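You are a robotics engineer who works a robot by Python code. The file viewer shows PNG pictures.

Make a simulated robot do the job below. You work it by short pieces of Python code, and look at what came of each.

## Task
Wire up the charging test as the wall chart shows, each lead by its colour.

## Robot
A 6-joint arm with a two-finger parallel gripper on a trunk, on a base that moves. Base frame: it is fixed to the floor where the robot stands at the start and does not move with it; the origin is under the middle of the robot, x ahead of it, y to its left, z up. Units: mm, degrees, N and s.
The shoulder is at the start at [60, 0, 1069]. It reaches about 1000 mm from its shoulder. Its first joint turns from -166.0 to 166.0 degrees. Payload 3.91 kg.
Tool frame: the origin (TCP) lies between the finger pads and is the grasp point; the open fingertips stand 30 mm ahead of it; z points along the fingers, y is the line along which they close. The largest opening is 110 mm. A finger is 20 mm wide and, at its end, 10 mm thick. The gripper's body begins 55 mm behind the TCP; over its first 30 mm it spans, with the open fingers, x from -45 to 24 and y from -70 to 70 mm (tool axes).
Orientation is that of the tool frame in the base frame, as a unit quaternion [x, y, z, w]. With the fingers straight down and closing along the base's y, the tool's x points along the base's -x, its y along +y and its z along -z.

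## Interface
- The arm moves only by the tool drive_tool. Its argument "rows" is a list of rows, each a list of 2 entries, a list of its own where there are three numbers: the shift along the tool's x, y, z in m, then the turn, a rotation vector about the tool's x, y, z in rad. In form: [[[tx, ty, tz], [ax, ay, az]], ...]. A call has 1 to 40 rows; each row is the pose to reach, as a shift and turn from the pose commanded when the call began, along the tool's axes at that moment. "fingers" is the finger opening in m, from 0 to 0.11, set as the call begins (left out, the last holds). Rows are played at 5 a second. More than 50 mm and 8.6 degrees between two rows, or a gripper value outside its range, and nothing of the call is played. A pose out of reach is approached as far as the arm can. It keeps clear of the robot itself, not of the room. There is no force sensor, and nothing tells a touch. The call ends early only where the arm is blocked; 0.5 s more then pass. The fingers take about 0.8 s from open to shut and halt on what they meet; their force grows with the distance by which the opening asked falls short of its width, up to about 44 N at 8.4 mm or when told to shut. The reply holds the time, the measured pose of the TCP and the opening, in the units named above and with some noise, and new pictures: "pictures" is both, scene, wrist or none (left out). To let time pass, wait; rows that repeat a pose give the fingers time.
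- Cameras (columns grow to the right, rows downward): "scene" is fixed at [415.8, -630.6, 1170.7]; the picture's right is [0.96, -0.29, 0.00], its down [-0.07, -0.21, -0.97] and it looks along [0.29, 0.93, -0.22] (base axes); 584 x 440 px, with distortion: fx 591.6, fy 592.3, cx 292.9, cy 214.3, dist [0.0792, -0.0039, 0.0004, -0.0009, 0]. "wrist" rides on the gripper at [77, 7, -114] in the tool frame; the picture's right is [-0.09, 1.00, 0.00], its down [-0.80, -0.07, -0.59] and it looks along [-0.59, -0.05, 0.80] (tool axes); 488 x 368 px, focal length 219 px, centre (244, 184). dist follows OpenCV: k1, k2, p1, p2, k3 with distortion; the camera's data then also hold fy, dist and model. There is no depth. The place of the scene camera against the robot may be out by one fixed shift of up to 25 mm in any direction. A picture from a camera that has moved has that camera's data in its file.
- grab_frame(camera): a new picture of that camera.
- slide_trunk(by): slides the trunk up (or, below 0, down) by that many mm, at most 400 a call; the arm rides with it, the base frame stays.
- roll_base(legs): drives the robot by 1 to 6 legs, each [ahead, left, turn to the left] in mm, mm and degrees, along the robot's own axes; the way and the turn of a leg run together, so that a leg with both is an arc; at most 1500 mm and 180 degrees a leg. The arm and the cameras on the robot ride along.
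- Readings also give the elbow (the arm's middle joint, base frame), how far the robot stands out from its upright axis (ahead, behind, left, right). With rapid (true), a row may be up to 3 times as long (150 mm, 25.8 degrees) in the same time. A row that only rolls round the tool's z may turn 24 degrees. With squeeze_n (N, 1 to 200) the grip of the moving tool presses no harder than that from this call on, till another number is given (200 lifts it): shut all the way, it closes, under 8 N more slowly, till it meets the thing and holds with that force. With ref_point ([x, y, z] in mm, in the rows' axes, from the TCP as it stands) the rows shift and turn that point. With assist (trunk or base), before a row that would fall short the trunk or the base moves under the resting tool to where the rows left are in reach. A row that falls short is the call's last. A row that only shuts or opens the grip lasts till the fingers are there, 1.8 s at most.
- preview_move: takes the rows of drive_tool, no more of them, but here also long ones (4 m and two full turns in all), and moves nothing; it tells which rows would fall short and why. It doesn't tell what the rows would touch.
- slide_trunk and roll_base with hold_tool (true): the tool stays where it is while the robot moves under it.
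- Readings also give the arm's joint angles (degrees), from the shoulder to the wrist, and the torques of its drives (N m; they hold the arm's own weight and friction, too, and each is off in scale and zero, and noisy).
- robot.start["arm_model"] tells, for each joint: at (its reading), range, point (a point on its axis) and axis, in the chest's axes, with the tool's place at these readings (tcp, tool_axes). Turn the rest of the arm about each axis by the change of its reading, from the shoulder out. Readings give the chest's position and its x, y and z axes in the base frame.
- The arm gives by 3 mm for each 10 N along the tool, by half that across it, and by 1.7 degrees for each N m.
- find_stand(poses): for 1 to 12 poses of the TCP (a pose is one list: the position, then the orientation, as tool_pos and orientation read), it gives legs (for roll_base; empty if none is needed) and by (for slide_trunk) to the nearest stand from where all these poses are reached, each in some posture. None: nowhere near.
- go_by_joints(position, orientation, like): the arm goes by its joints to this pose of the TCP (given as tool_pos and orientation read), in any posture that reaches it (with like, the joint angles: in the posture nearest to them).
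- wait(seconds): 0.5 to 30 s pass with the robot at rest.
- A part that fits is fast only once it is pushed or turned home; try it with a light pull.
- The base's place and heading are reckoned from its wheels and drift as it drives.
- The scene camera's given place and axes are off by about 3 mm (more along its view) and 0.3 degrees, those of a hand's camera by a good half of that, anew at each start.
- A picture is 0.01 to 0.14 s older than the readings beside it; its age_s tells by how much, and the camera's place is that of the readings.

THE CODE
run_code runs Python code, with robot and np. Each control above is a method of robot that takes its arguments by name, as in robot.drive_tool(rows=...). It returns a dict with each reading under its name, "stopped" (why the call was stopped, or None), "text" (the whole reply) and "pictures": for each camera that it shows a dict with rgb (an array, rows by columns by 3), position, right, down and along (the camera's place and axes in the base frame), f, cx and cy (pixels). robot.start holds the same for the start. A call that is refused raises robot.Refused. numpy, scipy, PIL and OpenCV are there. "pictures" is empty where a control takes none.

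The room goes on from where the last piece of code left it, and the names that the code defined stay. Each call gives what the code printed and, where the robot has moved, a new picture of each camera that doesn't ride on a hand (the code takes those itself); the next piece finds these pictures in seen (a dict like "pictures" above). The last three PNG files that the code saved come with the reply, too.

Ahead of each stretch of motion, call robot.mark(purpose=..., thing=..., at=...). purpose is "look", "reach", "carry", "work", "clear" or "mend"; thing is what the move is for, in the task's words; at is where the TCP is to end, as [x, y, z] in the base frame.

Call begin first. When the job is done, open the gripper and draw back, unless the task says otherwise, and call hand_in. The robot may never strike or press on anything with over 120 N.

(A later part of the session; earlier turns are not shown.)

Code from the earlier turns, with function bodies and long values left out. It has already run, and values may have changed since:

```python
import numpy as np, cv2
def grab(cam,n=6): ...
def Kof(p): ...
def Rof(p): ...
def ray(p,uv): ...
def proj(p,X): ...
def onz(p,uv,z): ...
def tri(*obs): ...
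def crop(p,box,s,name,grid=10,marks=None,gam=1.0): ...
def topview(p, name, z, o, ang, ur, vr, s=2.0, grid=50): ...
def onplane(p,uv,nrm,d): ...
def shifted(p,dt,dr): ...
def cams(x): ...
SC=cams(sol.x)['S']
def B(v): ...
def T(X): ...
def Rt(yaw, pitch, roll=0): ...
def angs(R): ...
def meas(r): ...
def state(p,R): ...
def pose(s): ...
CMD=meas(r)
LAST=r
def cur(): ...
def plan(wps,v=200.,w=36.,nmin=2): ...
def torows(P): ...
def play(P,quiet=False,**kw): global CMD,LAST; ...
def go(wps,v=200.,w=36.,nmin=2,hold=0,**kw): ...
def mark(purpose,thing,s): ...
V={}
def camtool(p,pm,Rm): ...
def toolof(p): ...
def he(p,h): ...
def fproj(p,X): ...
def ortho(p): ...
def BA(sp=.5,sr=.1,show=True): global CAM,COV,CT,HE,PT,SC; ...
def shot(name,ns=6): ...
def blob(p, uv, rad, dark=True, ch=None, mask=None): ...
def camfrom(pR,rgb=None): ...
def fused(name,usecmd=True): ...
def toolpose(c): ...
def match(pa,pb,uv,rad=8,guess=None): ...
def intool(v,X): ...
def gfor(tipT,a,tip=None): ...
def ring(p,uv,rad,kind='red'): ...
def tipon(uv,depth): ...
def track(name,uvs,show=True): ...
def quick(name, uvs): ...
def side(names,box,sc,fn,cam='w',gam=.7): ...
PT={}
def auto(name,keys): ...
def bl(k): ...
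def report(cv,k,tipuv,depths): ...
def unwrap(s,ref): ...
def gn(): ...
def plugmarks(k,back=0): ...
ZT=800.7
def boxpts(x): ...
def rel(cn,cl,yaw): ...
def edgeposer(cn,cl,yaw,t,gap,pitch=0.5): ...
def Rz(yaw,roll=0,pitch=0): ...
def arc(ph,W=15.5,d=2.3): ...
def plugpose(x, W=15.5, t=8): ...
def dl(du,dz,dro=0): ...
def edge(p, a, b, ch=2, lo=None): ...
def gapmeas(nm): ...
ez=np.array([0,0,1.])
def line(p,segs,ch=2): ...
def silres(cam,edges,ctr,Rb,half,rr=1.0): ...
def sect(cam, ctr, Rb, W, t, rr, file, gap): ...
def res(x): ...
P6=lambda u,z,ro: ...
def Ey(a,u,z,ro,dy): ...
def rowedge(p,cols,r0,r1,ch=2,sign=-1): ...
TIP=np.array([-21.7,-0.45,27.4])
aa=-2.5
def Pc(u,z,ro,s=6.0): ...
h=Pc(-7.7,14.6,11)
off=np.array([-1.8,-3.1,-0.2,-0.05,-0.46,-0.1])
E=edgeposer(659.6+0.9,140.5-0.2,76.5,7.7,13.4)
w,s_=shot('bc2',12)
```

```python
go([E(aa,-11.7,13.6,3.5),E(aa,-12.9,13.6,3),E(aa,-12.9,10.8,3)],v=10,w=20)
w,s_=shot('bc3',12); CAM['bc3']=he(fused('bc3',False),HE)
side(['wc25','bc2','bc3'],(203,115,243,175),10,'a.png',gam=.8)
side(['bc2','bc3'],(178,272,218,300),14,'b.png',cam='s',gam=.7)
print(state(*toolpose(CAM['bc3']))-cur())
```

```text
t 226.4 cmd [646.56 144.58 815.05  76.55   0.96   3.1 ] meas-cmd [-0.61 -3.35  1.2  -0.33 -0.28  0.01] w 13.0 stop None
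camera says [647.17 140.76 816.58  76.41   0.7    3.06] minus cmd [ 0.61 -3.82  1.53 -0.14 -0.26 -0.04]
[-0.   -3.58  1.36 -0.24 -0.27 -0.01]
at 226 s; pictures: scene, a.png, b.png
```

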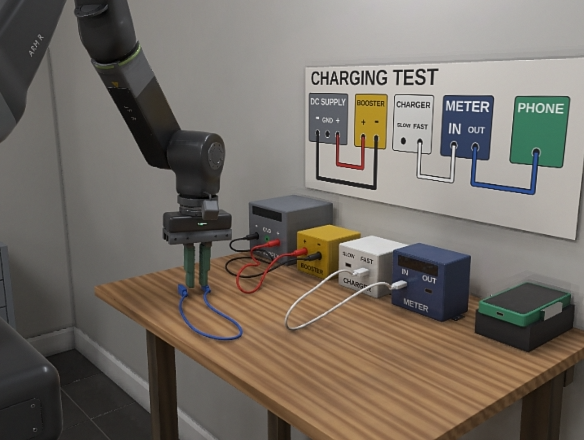

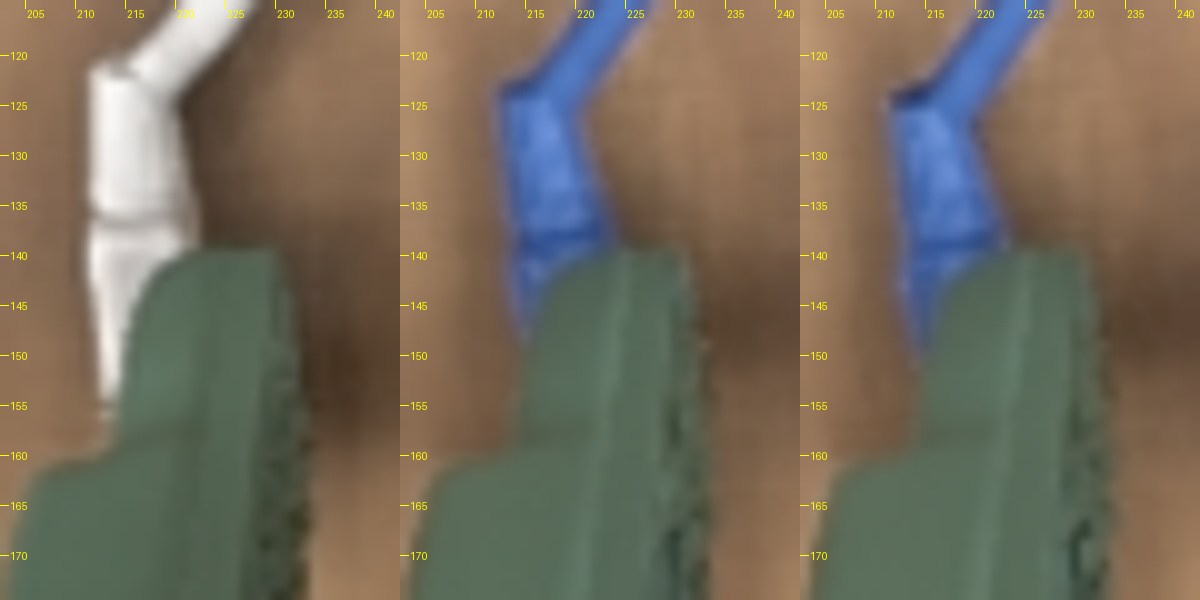

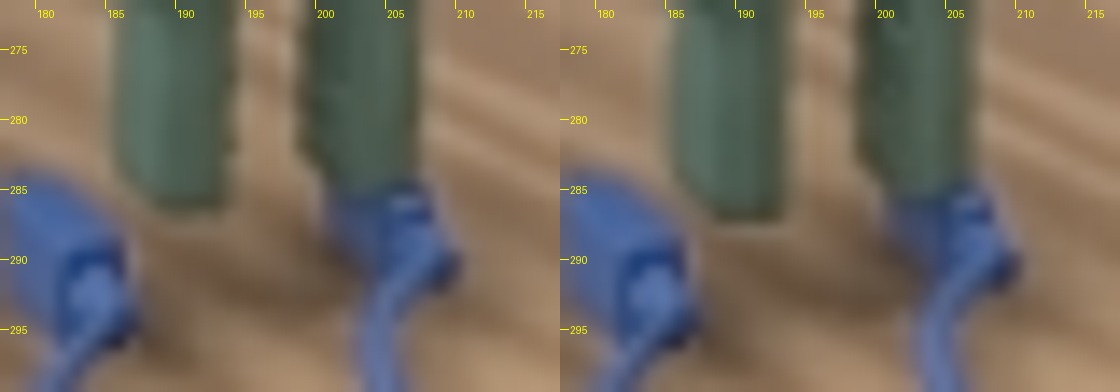

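```python
go([E(aa,-13.1,13.6,3),E(aa,-14.2,13.6,3),E(aa,-14.2,10.8,3)],v=10,w=20)
w,s_=shot('bc4',12); CAM['bc4']=he(fused('bc4',False),HE)
side(['wc25','bc3','bc4'],(203,115,243,175),10,'a.png',gam=.8)
print(state(*toolpose(CAM['bc4']))-cur())
```

```text
t 227.6 cmd [645.29 144.89 815.05  76.55   0.96   3.1 ] meas-cmd [-1.09 -2.89  1.2  -0.17 -0.28  0.01] w 13.1 stop None
camera says [645.68 141.49 818.01  76.46   0.65   3.06] minus cmd [ 0.39 -3.4   2.97 -0.09 -0.31 -0.04]
[-0.35 -3.14  2.08 -0.13 -0.29 -0.01]
at 228 s; pictures: scene, a.png
```

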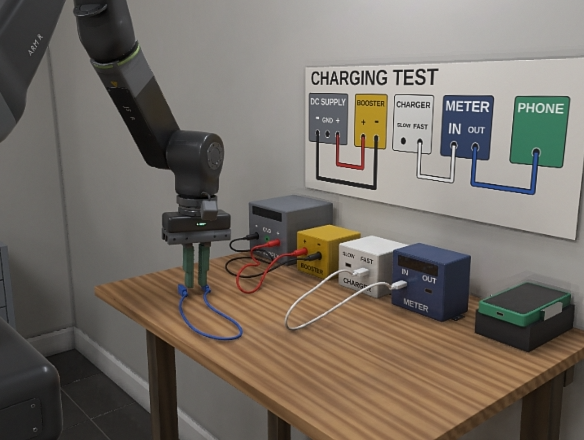

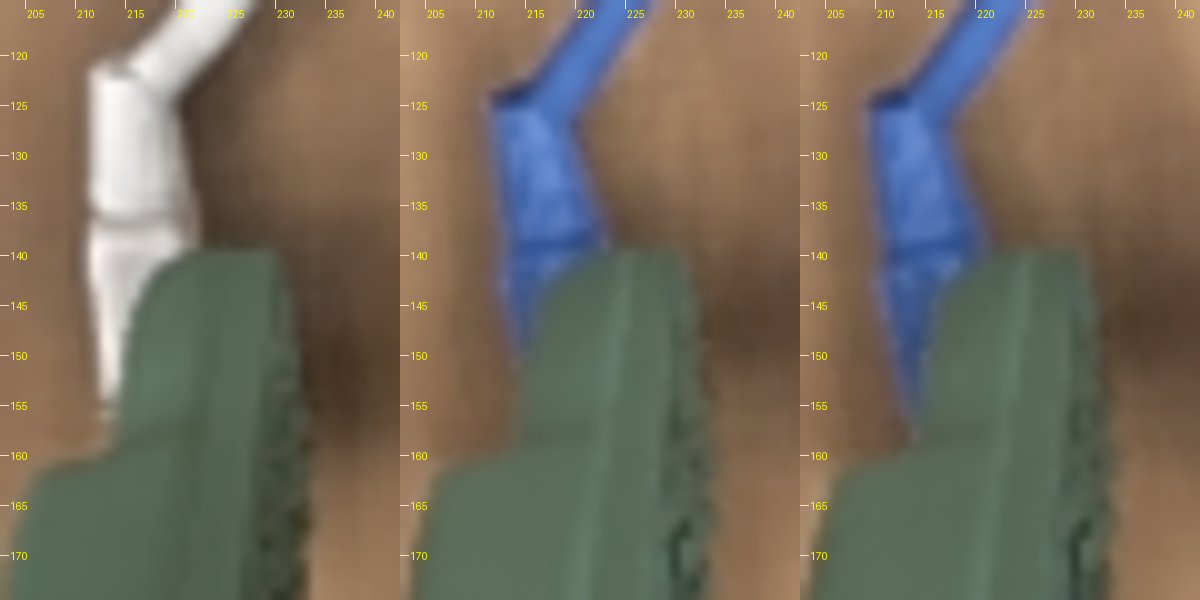

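```python
mark('work','blue USB-C plug',E(aa,8,8.4,-16))
go([E(aa,u,z,ro) for u,z,ro in[(-13.5,10.3,3.5),(-10.7,10.4,4.5),(-6.9,11.9,13)]],v=8,w=12)
w,s_=shot('bc5',12); CAM['bc5']=he(fused('bc5',False),HE)
side(['wc26','bc4','bc5'],(203,115,243,175),10,'a.png',gam=.8)
side(['bc4','bc5'],(182,272,222,300),14,'b.png',cam='s',gam=.7)
print(state(*toolpose(CAM['bc5']))-cur())
```

```text
t 229.6 cmd [653.05 143.02 817.23  76.55   0.96  13.1 ] meas-cmd [-1.85 -3.67  2.36 -0.29 -0.31 -0.11] w 12.9 stop None
camera says [652.15 139.42 820.67  76.38   0.81  13.13] minus cmd [-0.9  -3.6   3.44 -0.17 -0.15  0.03]
[-1.38 -3.63  2.9  -0.23 -0.23 -0.04]
at 230 s; pictures: scene, a.png, b.png
```

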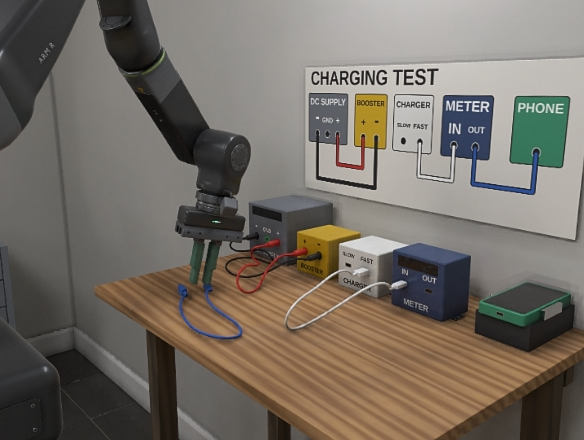

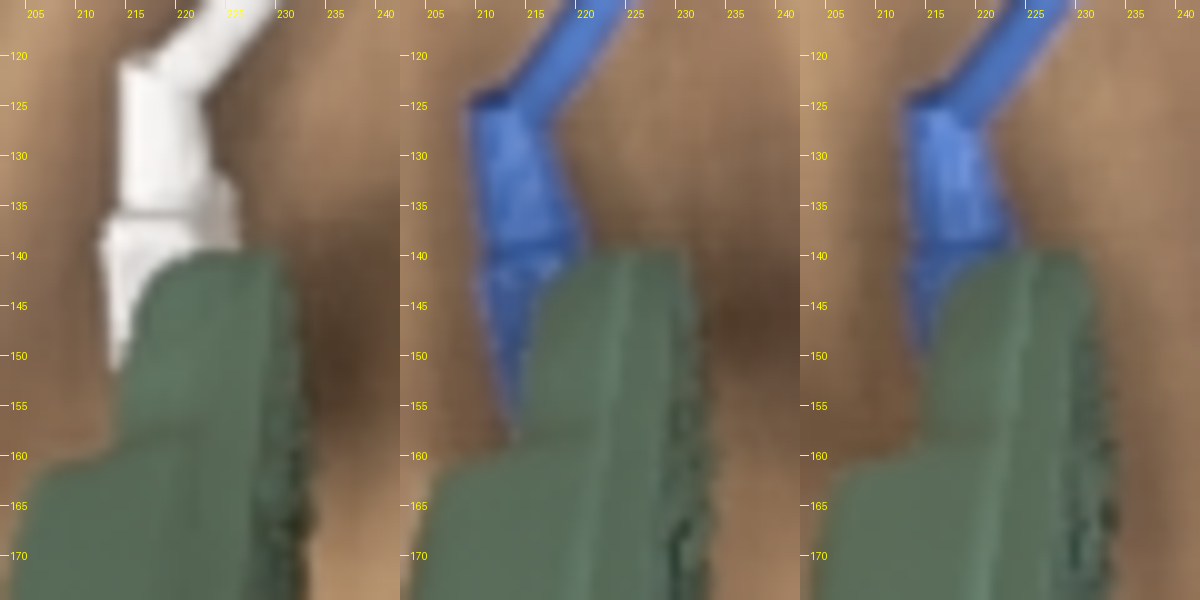

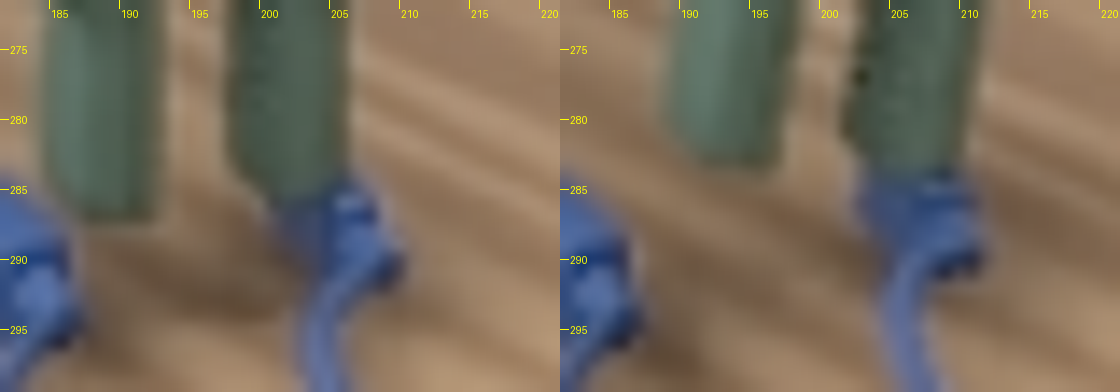

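```python
up=3.95
go([Pc(up+u,z,ro) for u,z,ro in[(-3.2,11.2,12),(-0.3,11.4,2),(3.5,11.2,-10),(7,10.2,-16),(8.8,9.2,-16)]],v=11,w=20)
w,s_=shot('bc6',12); CAM['bc6']=he(fused('bc6',False),HE); print(gapmeas('bc6'))
side(['wc27','bc6'],(212,110,262,180),11,'a.png',gam=.8)
side(['bc5','bc6'],(188,272,228,300),14,'b.png',cam='s',gam=.7)
print(state(*toolpose(CAM['bc6']))-cur())
```

```text
t 232.0 cmd [665.18 140.11 809.48  76.55   0.96 -15.9 ] meas-cmd [-0.45 -1.36 -0.43 -0.18 -0.25 -0.17] w 13.3 stop None
camera says [665.46 138.29 809.12  76.45   0.62 -16.02] minus cmd [ 0.28 -1.82 -0.36 -0.1  -0.34 -0.12]
[array([-16.41,  -1.74,   6.78,  17.4 ,  36.94]), array([-16.44,  -1.47,   6.96,  17.51,  36.02]), array([-16.35,  -1.28,   6.54,  17.37,  35.18])]
[-0.08 -1.59 -0.39 -0.14 -0.29 -0.14]
at 232 s; pictures: scene, a.png, b.png
```

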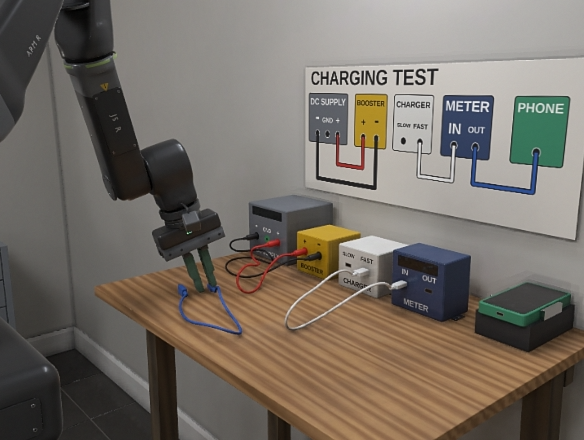

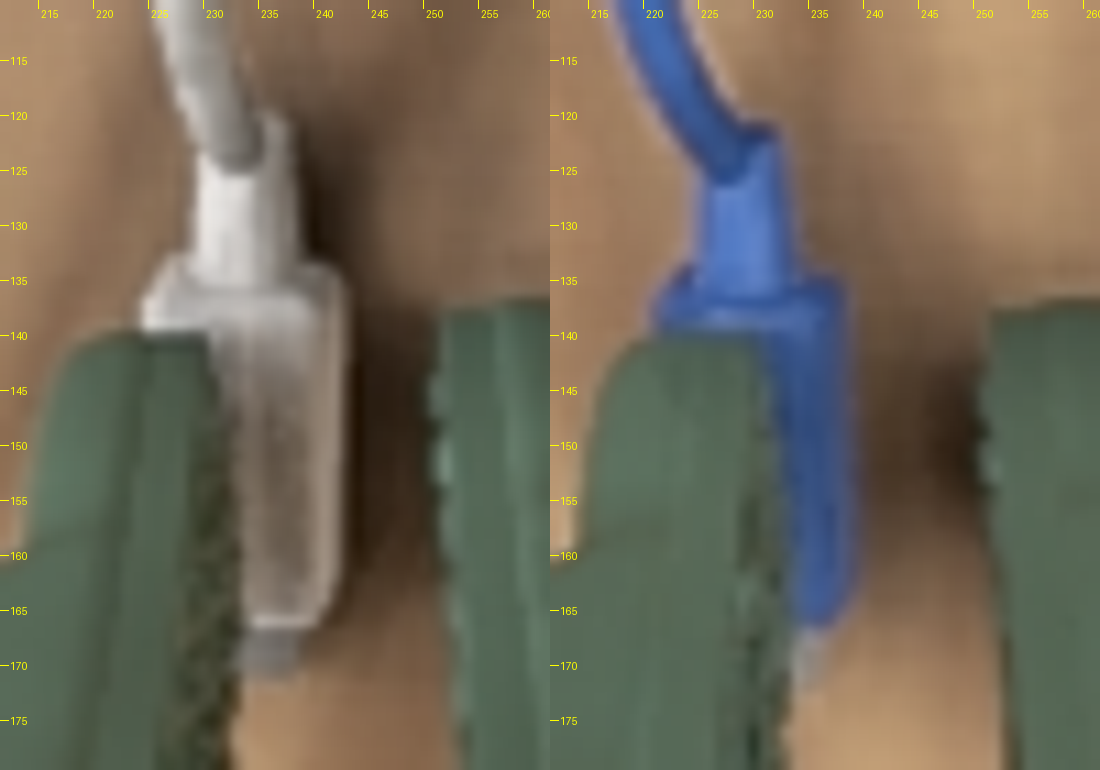

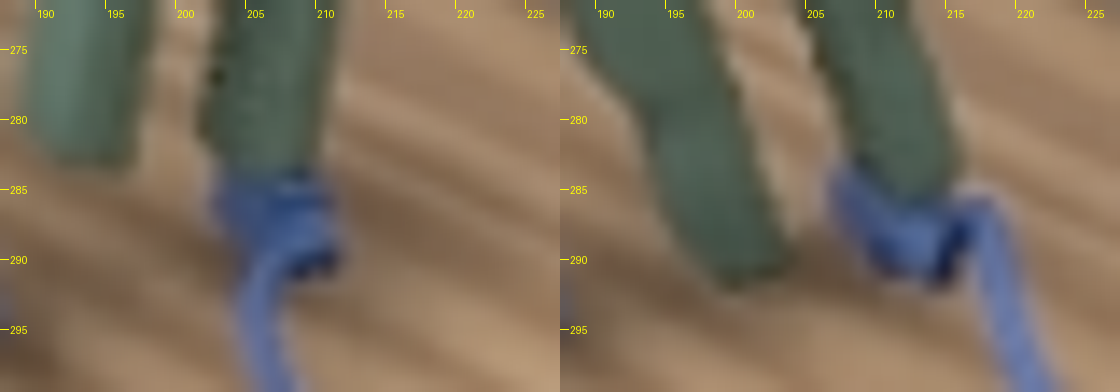

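```python
u0=up+8.8-6*np.cos(np.radians(16)); print(u0)
go([Ey(-3,u0+1,8.2,-16,-1),Ey(-4.2,u0+4,8.3,-16,-3.3),Ey(-4.2,u0+6.8,8.3,-16,-3.3)],v=9,w=12)
w,s_=shot('bc7',12); CAM['bc7']=he(fused('bc7',False),HE)
side(['wc29','bc7'],(212,110,262,180),11,'a.png',gam=.8)
side(['bc6','bc7'],(190,272,230,300),14,'b.png',cam='s',gam=.7)
print(state(*toolpose(CAM['bc7']))-cur())
```

```text
6.982429824370087
t 233.5 cmd [671.39 136.87 810.24  73.25   0.96 -15.9 ] meas-cmd [-2.5  -1.47 -0.69  0.19 -0.49 -0.09] w 13.3 stop None
camera says [669.18 136.01 809.27  73.4    0.5  -15.91] minus cmd [-2.22 -0.86 -0.97  0.15 -0.46 -0.01]
[-2.36 -1.16 -0.83  0.17 -0.47 -0.05]
at 234 s; pictures: scene, a.png, b.png
```

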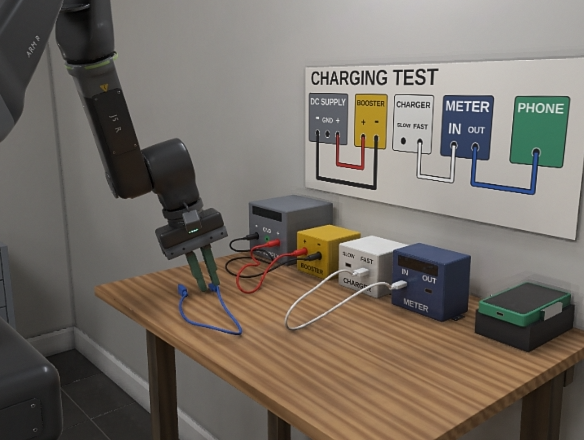

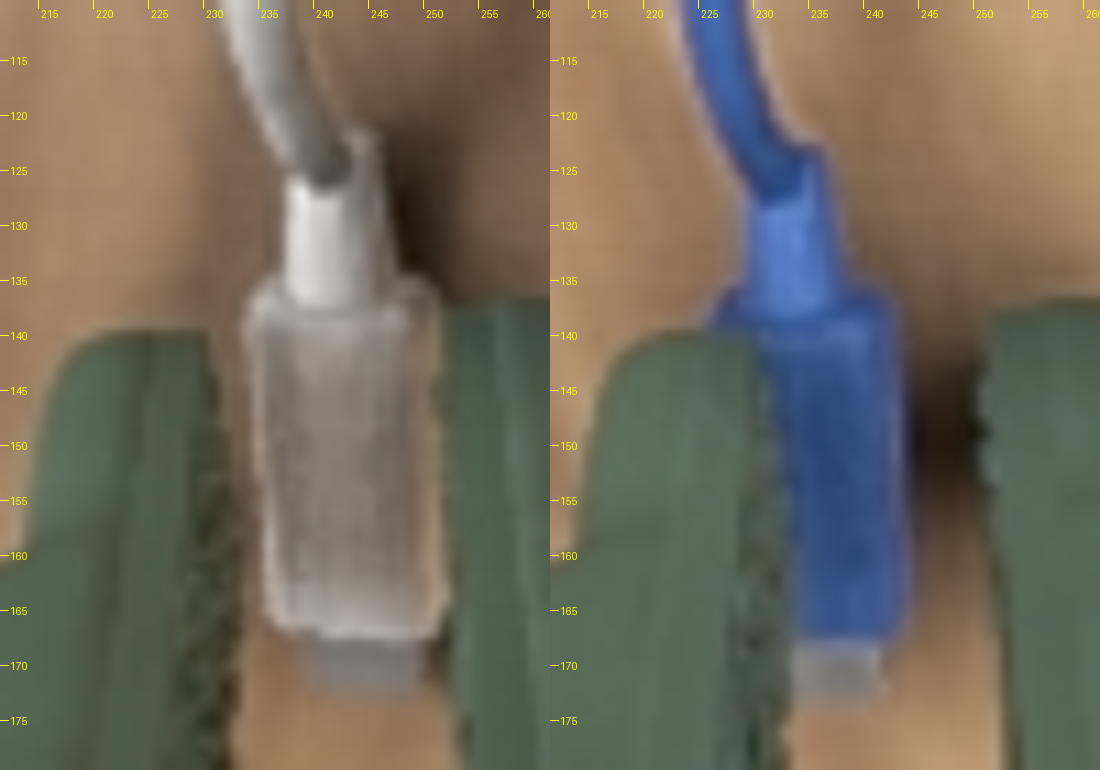

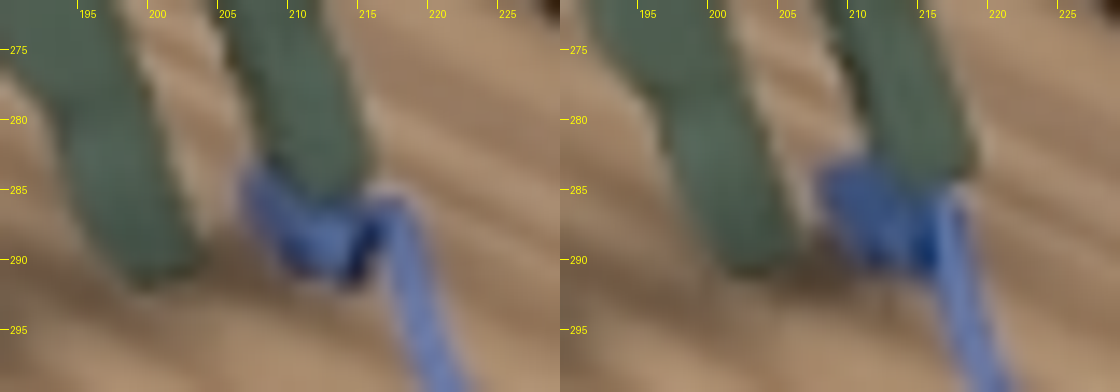

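```python
go([Ey(-4.6,u0+9,8.3,-16,-4.8),Ey(-4.6,u0+12.8,8.3,-16,-4.8)],v=8,w=12)
w,s_=shot('bc8',12); CAM['bc8']=he(fused('bc8',False),HE)
side(['bc7','bc8'],(212,110,262,180),11,'a.png',gam=.8)
side(['bc7','bc8'],(192,272,232,300),14,'b.png',cam='s',gam=.7)
print(state(*toolpose(CAM['bc8']))-cur())
```

```text
t 234.8 cmd [677.13 135.08 810.24  71.75   0.96 -15.9 ] meas-cmd [-2.27 -1.21 -1.7   0.3  -0.53  0.01] w 13.3 stop None
camera says [674.49 131.37 809.62  72.06   0.47 -15.89] minus cmd [-2.64 -3.71 -0.61  0.31 -0.49  0.01]
[-2.46 -2.46 -1.16  0.31 -0.51  0.01]
at 235 s; pictures: scene, a.png, b.png
```

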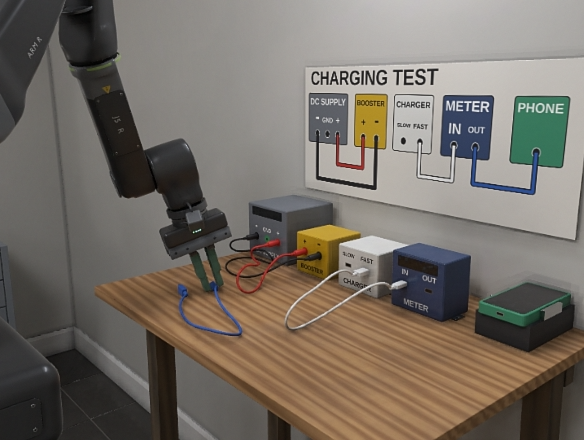

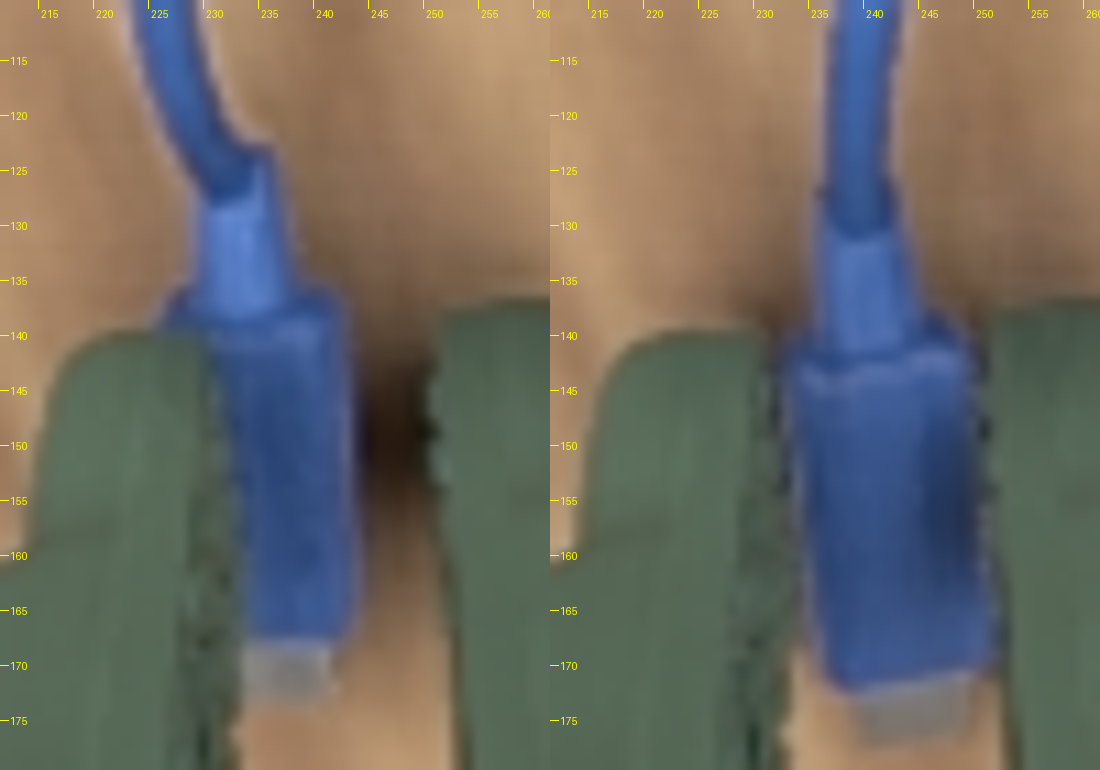

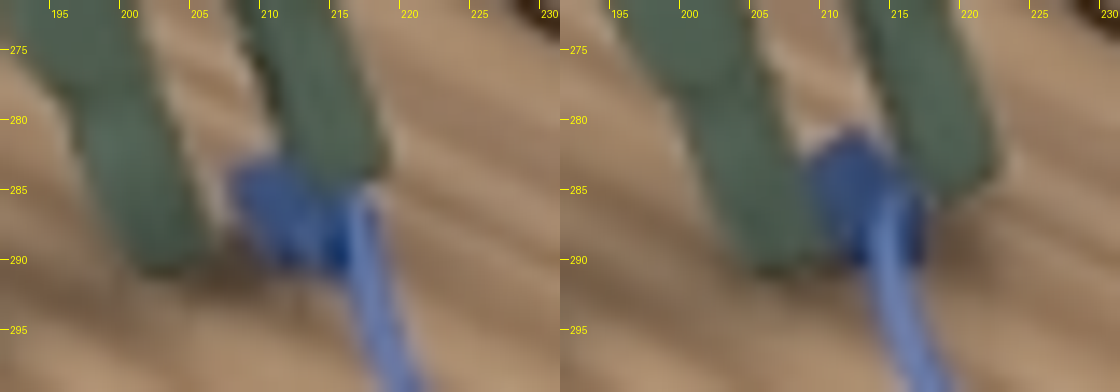

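```python
print(cur(),off,TIP)
```

```text
[677.13 135.08 810.24  71.75   0.96 -15.9 ] [-1.8  -3.1  -0.2  -0.05 -0.46 -0.1 ] [-21.7   -0.45  27.4 ]
at 235 s; pictures: none, as the robot has not moved
```

```python
s1=Ey(-4.6,u0+13.4,6,-11,-4.8); s2=Ey(-4.6,u0+14.2,2.6,-3,-4.8)
print(s1,s2)
mark('reach','blue lead, USB-C plug',s2)
go([s1,s2],v=10,w=16)
w,s=shot('bc9')
side(['bc8','bc9'],(195,125,270,205),8,'a.png')
```

```text
[677.83 134.91 808.57  71.75   0.96 -10.9 ] [678.9  134.66 806.15  71.75   0.96  -2.9 ]
t 236.2 cmd [678.9  134.66 806.15  71.75   0.96  -2.9 ] meas-cmd [-0.2  -3.87 -0.9  -0.12 -0.05 -0.14] w 13.4 stop None
camera says [679.61 132.58 805.52  71.63   0.83  -3.12] minus cmd [ 0.7  -2.07 -0.62 -0.12 -0.13 -0.22]
at 237 s; pictures: scene, a.png
```

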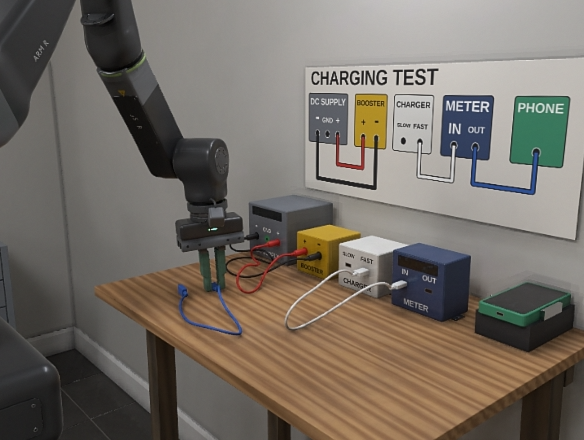

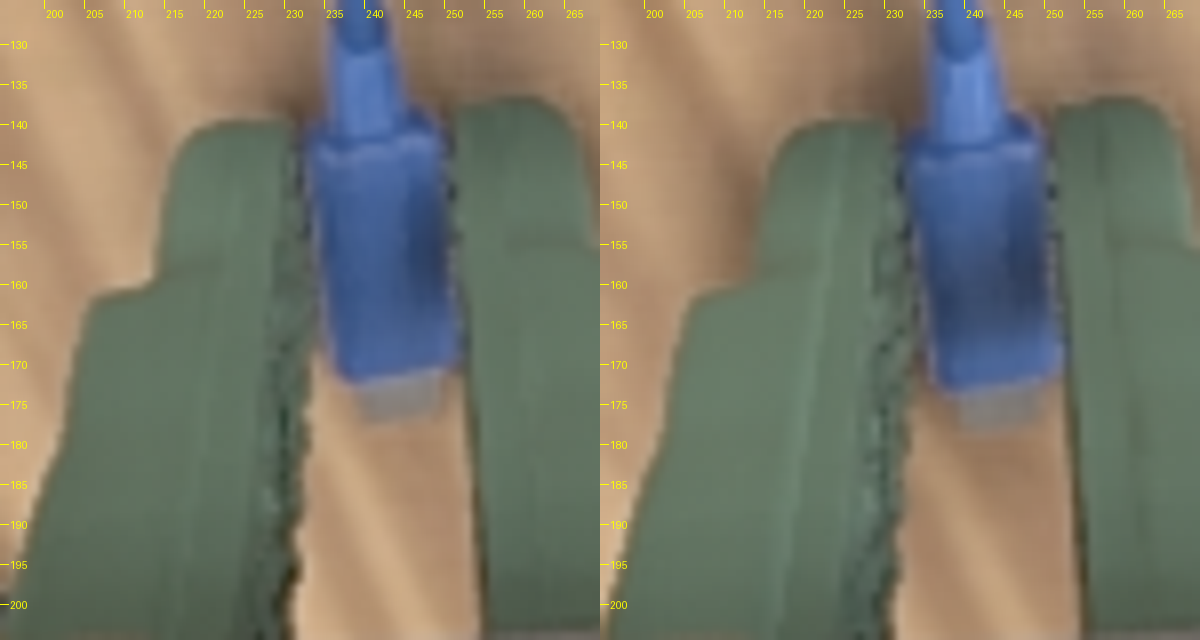

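```python
play([CMD],fingers=0)
w,s=shot('bc10')
print([k for k in V])
side(['bc9','bc10'],(205,125,280,205),8,'a.png')
```

```text
t 238.0 cmd [678.9  134.66 806.15  71.75   0.96  -2.9 ] meas-cmd [-0.01 -4.29 -1.1  -0.12 -0.29 -0.21] w 11.4 stop None
camera says [679.86 132.43 805.38  71.64   0.74  -3.07] minus cmd [ 0.95 -2.23 -0.76 -0.11 -0.22 -0.17]
['k1a', 'k1b', 'k1c', 'k1d', 'k1e', 'k1f', 'k1g', 'k1h', 'k2a', 'k2b', 'k2c', 'k2d', 'k2e', 'k2f', 'k2g', 'r2a', 'r2b', 'r2c', 'r2d', 'r2e', 'r2f', 'r2g', 'r1a', 'r1b', 'r1c', 'r1d', 'r1e', 'r1f', 'r1g', 'r1h', 'wa0', 'wa1', 'wa2', 'wa3', 'wa4', 'wa5', 'wa6', 'wa7', 'wa8', 'wa9', 'wa10', 'wa11', 'wa12', 'wa13', 'wa14', 'wa15', 'wa16', 'wa17', 'wa18', 'wa19', 'wa20', 'wa21', 'wb0', 'wb1', 'wb2', 'wb3', 'wb4', 'wb5', 'wb6', 'wb7', 'wb8', 'wb9', 'wb10', 'wb11', 'wb12', 'wb13', 'wb14', 'wb15', 'wb16', 'wb17', 'wb18', 'wb19', 'wb20', 'wb21', 'wb22', 'wb23', 'wc0', 'wc1', 'wc2', 'wc3', 'wc4', 'wc5', 'wc6', 'wc7', 'wc8', 'wc9', 'wc10', 'wc11', 'wc12', 'wc13', 'wc14', 'wc15', 'wc16', 'wc17', 'wc18', 'wc19', 'wc20', 'wc21', 'wc22', 'wc23', 'wc24', 'wc25', 'wc26', 'wc27', 'wc28', 'wc29', 'wc30', 'wc31', 'wc32', 'wc33', 'wc34', 'wc35', 'b0', 'bc0', 'bc1', 'bc2', 'bc3', 'bc4', 'bc5', 'bc6', 'bc7', 'bc8', 'bc9', 'bc10']
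at 238 s; pictures: scene, a.png
```

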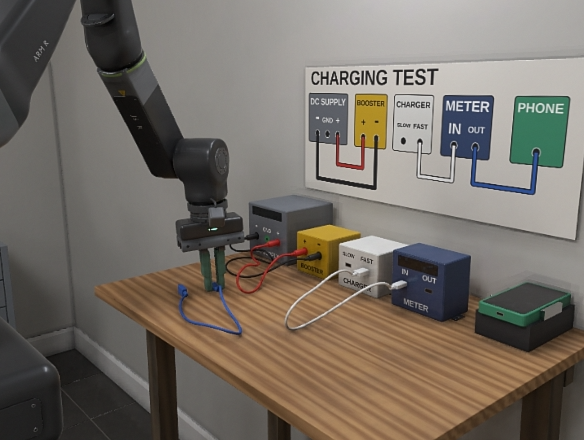

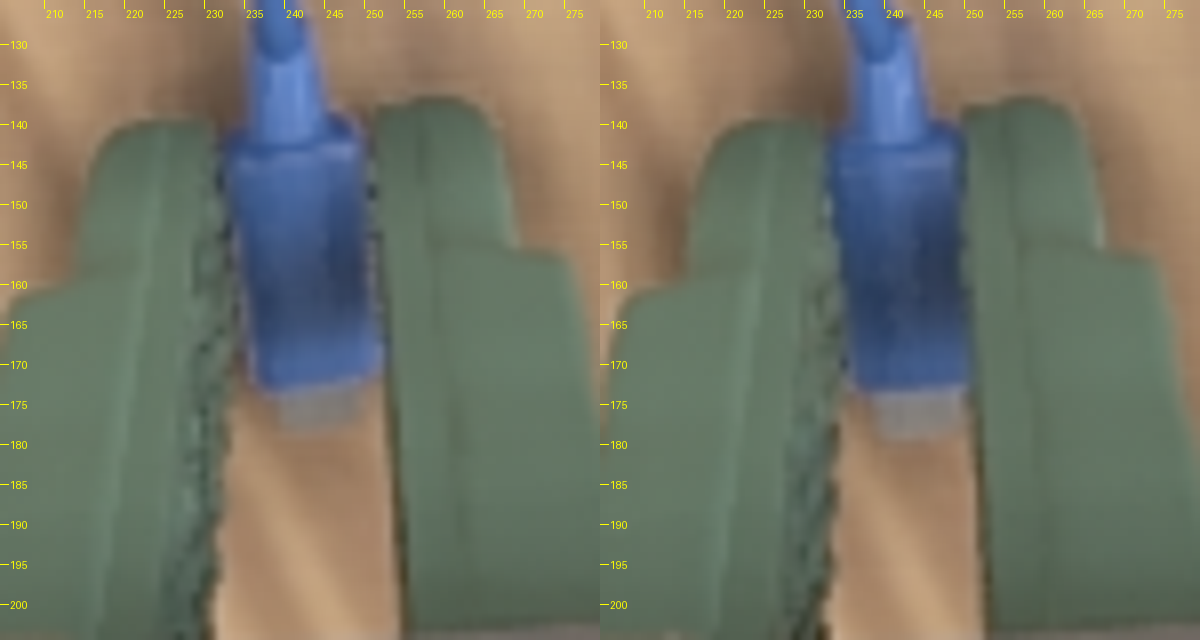

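```python
for k in ['wc29','wc30','wc31','wc32','wc33','wc34','wc35','bc10']:
    print(k,V[k]['width'],V[k]['st'])
side(['wc30','wc31','wc32','bc10'],(220,130,265,200),8,'a.png')
crop(V['bc10']['w'],(60,0,420,260),3,'b.png',grid=20)
```

```text
wc29 13.3 [ 710.41 -276.42  810.69  -72.15    0.4   -16.24]
wc30 13.3 [ 710.52 -276.01  804.72  -72.29    0.53   -0.05]
wc31 10.9 [ 710.75 -276.05  805.04  -72.3     0.47   -0.09]
wc32 10.9 [ 836.15 -150.45  845.12    0.06    0.24    0.03]
wc33 10.9 [ 842.04 -151.43  846.08    0.01   -0.39    0.06]
wc34 10.9 [ 846.19 -152.11  845.59   -0.     -0.6     0.09]
wc35 10.9 [ 847.57 -151.05  845.08    0.02    0.29    0.05]
bc10 11.4 [679.86 132.43 805.38  71.64   0.74  -3.07]
at 238 s; pictures: a.png, b.png
```

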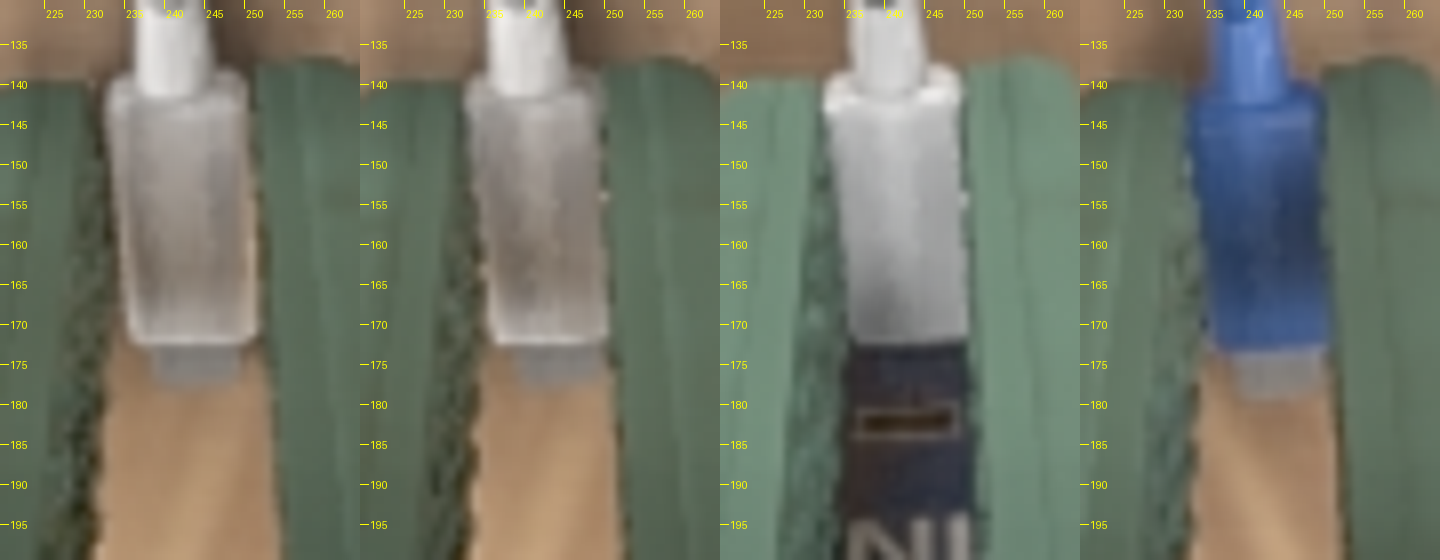

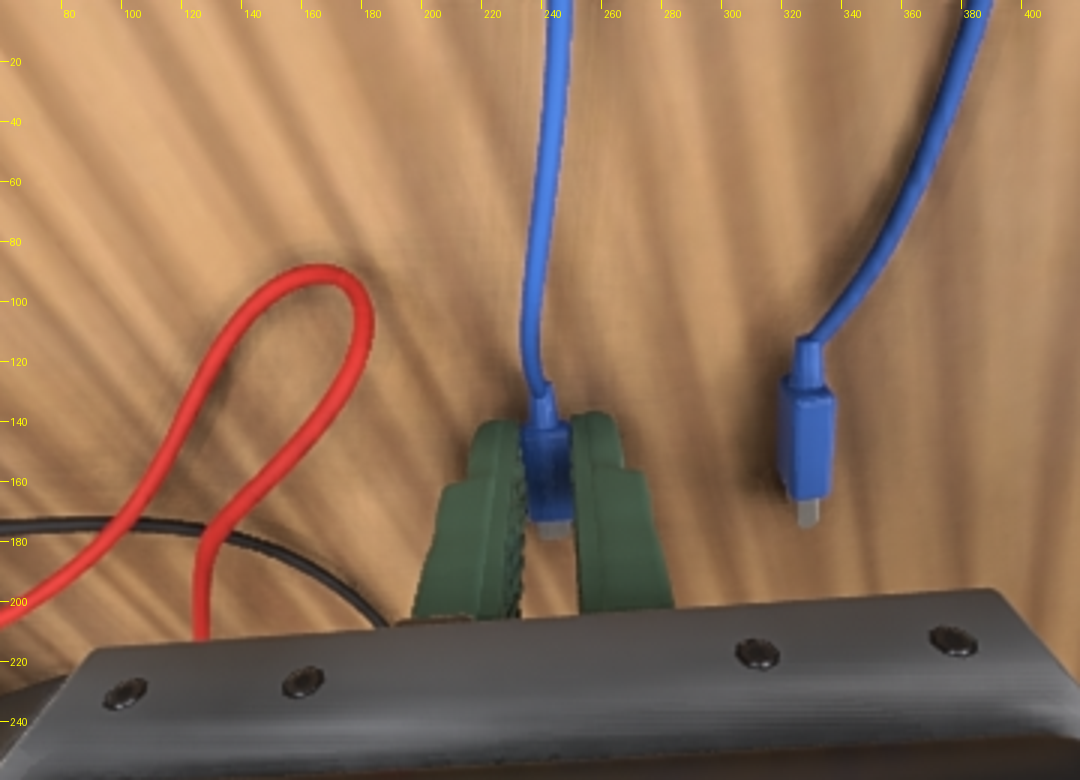

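```python
w,s=he(V['bc10']['w'],HE),{**SC,'rgb':V['bc10']['s']['rgb']}
topview(s,'a.png',ZT+2,(0,0),23.7,(500,900),(-430,320),1.9)
print(ez)
for uv,zt in [((242.5,172.3),27.4-3.85),((243.5,177.9),27.4-1.3),((242.7,173.3),27.8-3.85),((243.6,179.3),27.8-1.3),((241,141.5),27.4-3.85),((241,142.7),27.8-3.85)]:
    print(uv,onplane(CT,uv,ez,zt))
crop(s,(440,250,584,370),8,'b.png')
```

```text
[0. 0. 1.]
(242.5, 172.3) [-14.67  -0.96  23.55]
(243.5, 177.9) [-21.64  -0.82  26.1 ]
(242.7, 173.3) [-15.85  -0.92  23.95]
(243.6, 179.3) [-23.26  -0.89  26.5 ]
(241, 141.5) [10.63  0.3  23.55]
(241, 142.7) [ 9.54  0.2  23.95]
at 238 s; pictures: a.png, b.png
```

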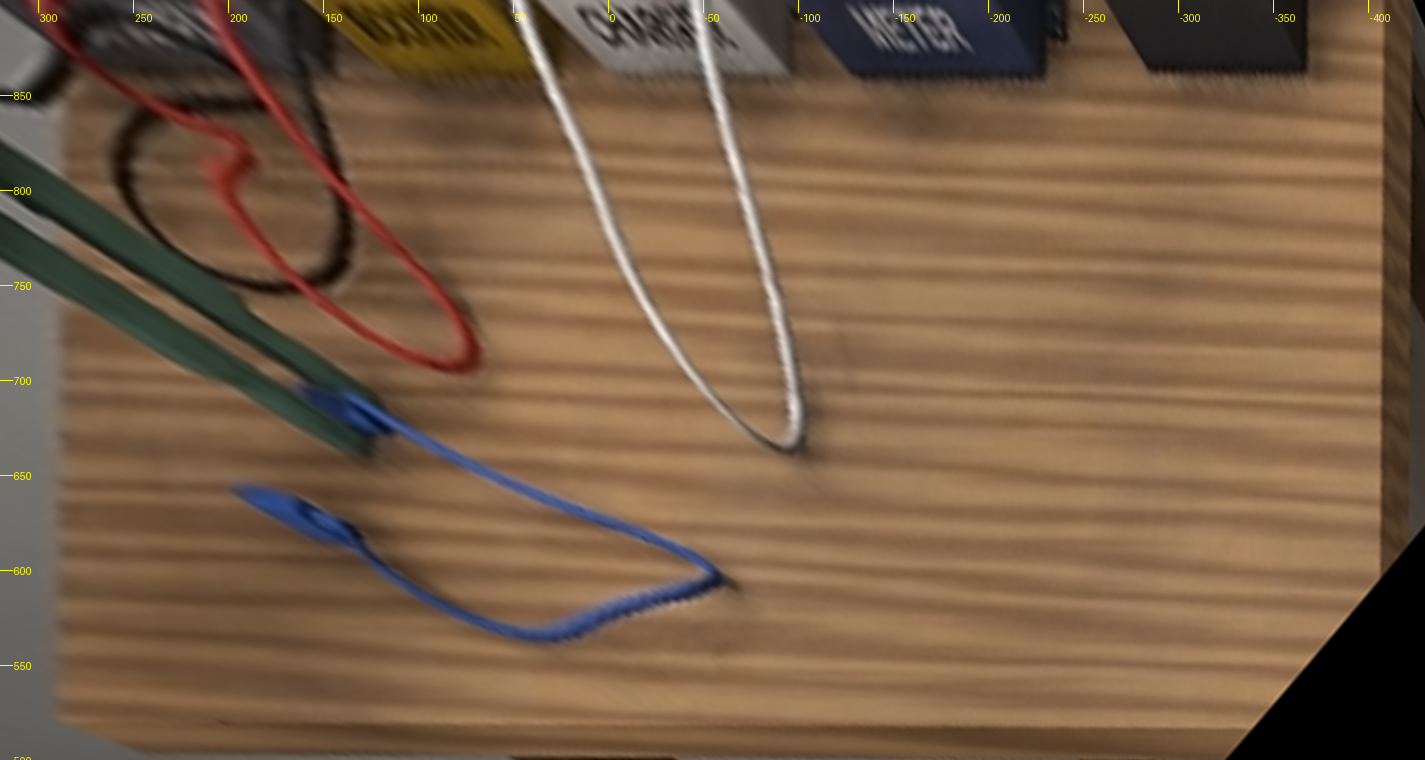

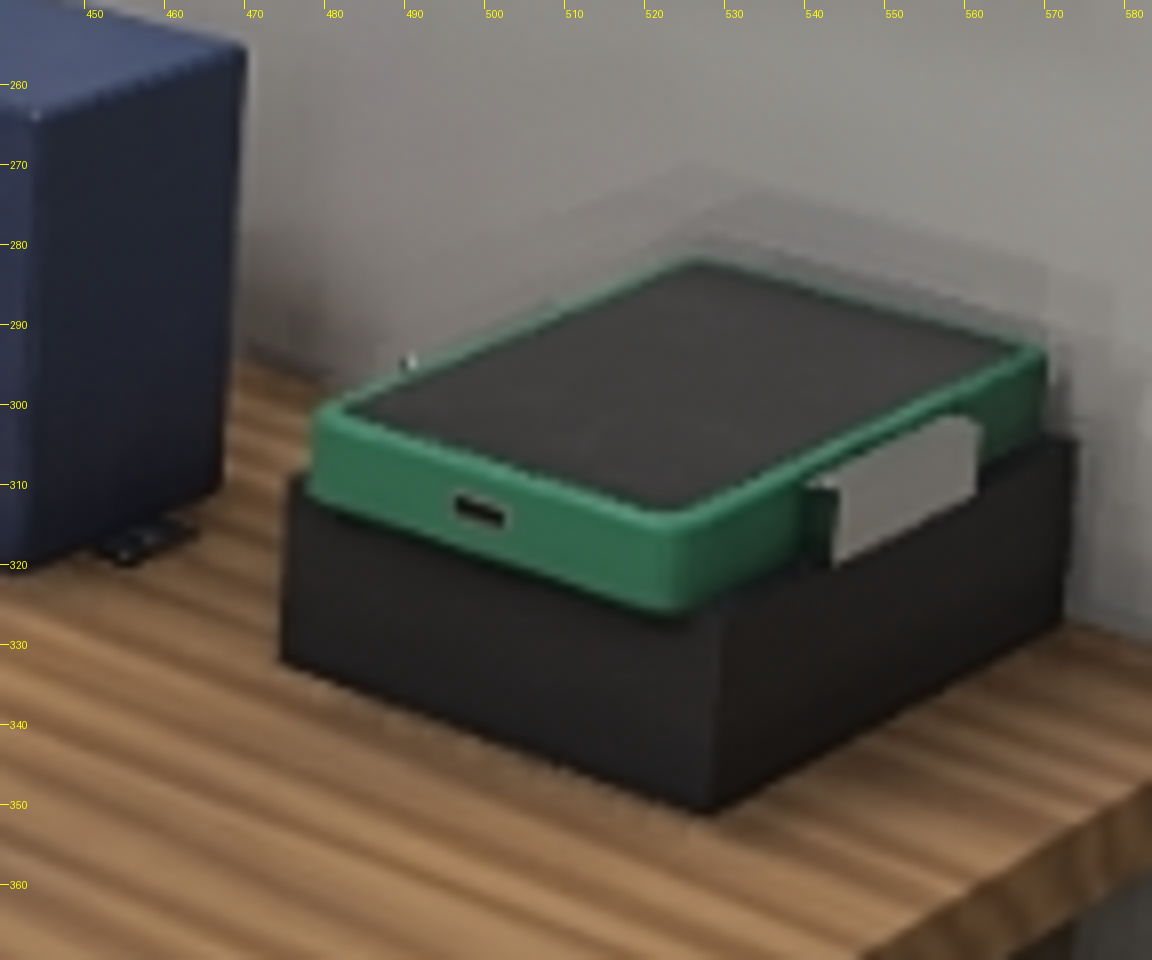

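```python
TIP=np.array([-23.2,-0.5,27.8]); off=np.array([-1.5,-2.5,0.5,-.05,0,-.2])
sp=gfor(T(PT['ph'])+[-10,0,0],[0,0.5,0])-off
wps=[[678,126,832,71,0.9,-2],[685,50,900,58,0.5,0],[695,-140,925,32,0.5,0],[745,-295,880,8,0.5,0],[800,-319,850,0.5,0.5,0.2],sp]
P=plan(wps,v=170,w=36); print(len(P),sp)
r=robot.preview_move(rows=torows(P)); print(r['text'])
print(LAST['text'])
```

```text
21 [ 830.17 -319.34  844.35    0.05    0.5     0.2 ]
every row is in reach
time_s: 238.0
tool_pos: [567.8, 391.8, 832.0]
orientation: [0.739, -0.673, 0.014, -0.024]
width: 11.4
joint angles: [-26.1, 54.5, 0.0, 90.7, -3.1, 32.0, -42.5]
joint torques: [0.82, -20.14, 0.96, -5.28, -0.7, -0.03, 0.03]
elbow: [398.4, 299.4, 1361.1]
joints allow a turn about the tool's z of: [210.0, -130.0]
trunk travel left (down, up): [-484.0, 56.0]
robot x, y, heading: [137.2, 29.8, 24.2]
stands out: [597.0, 280.0, 280.0, 280.0]
chest position: [138.9, 29.9, 1070.2]
chest axes: [[0.9119, 0.4105, -0.0014], [-0.4105, 0.9119, -0.0008], [0.0009, 0.0013, 1.0]]
at 238 s; pictures: scene
```

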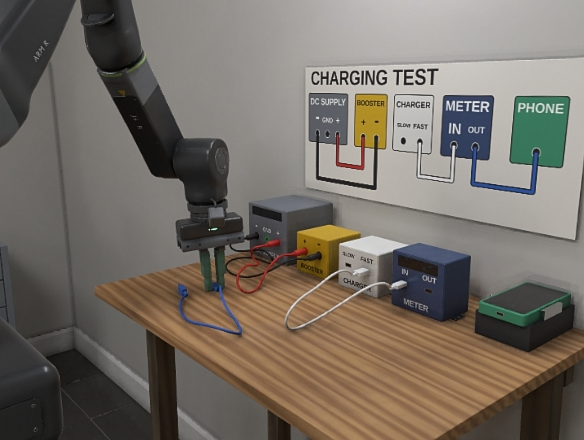

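```python
mark('carry','blue lead, USB-C plug to PHONE',sp)
play(P)
w,s=shot('bc11')
print(proj(w,PT['ph']))
crop(w,(205,130,285,215),10,'a.png',grid=5)
crop(s,(440,250,584,370),8,'b.png')
topview(s,'c.png',ZT+2,(0,0),23.7,(500,900),(-430,320),1.9)
```

```text
t 243.2 cmd [ 830.17 -319.34  844.35    0.05    0.5     0.2 ] meas-cmd [-0.94 -1.31 -0.45  0.15  0.04 -0.43] w 11.4 stop None
camera says [ 829.08 -321.29  845.72    0.22    0.6    -0.03] minus cmd [-1.1  -1.95  1.37  0.17  0.1  -0.23]
[244.26 187.11]
at 243 s; pictures: scene, a.png, b.png, c.png
```

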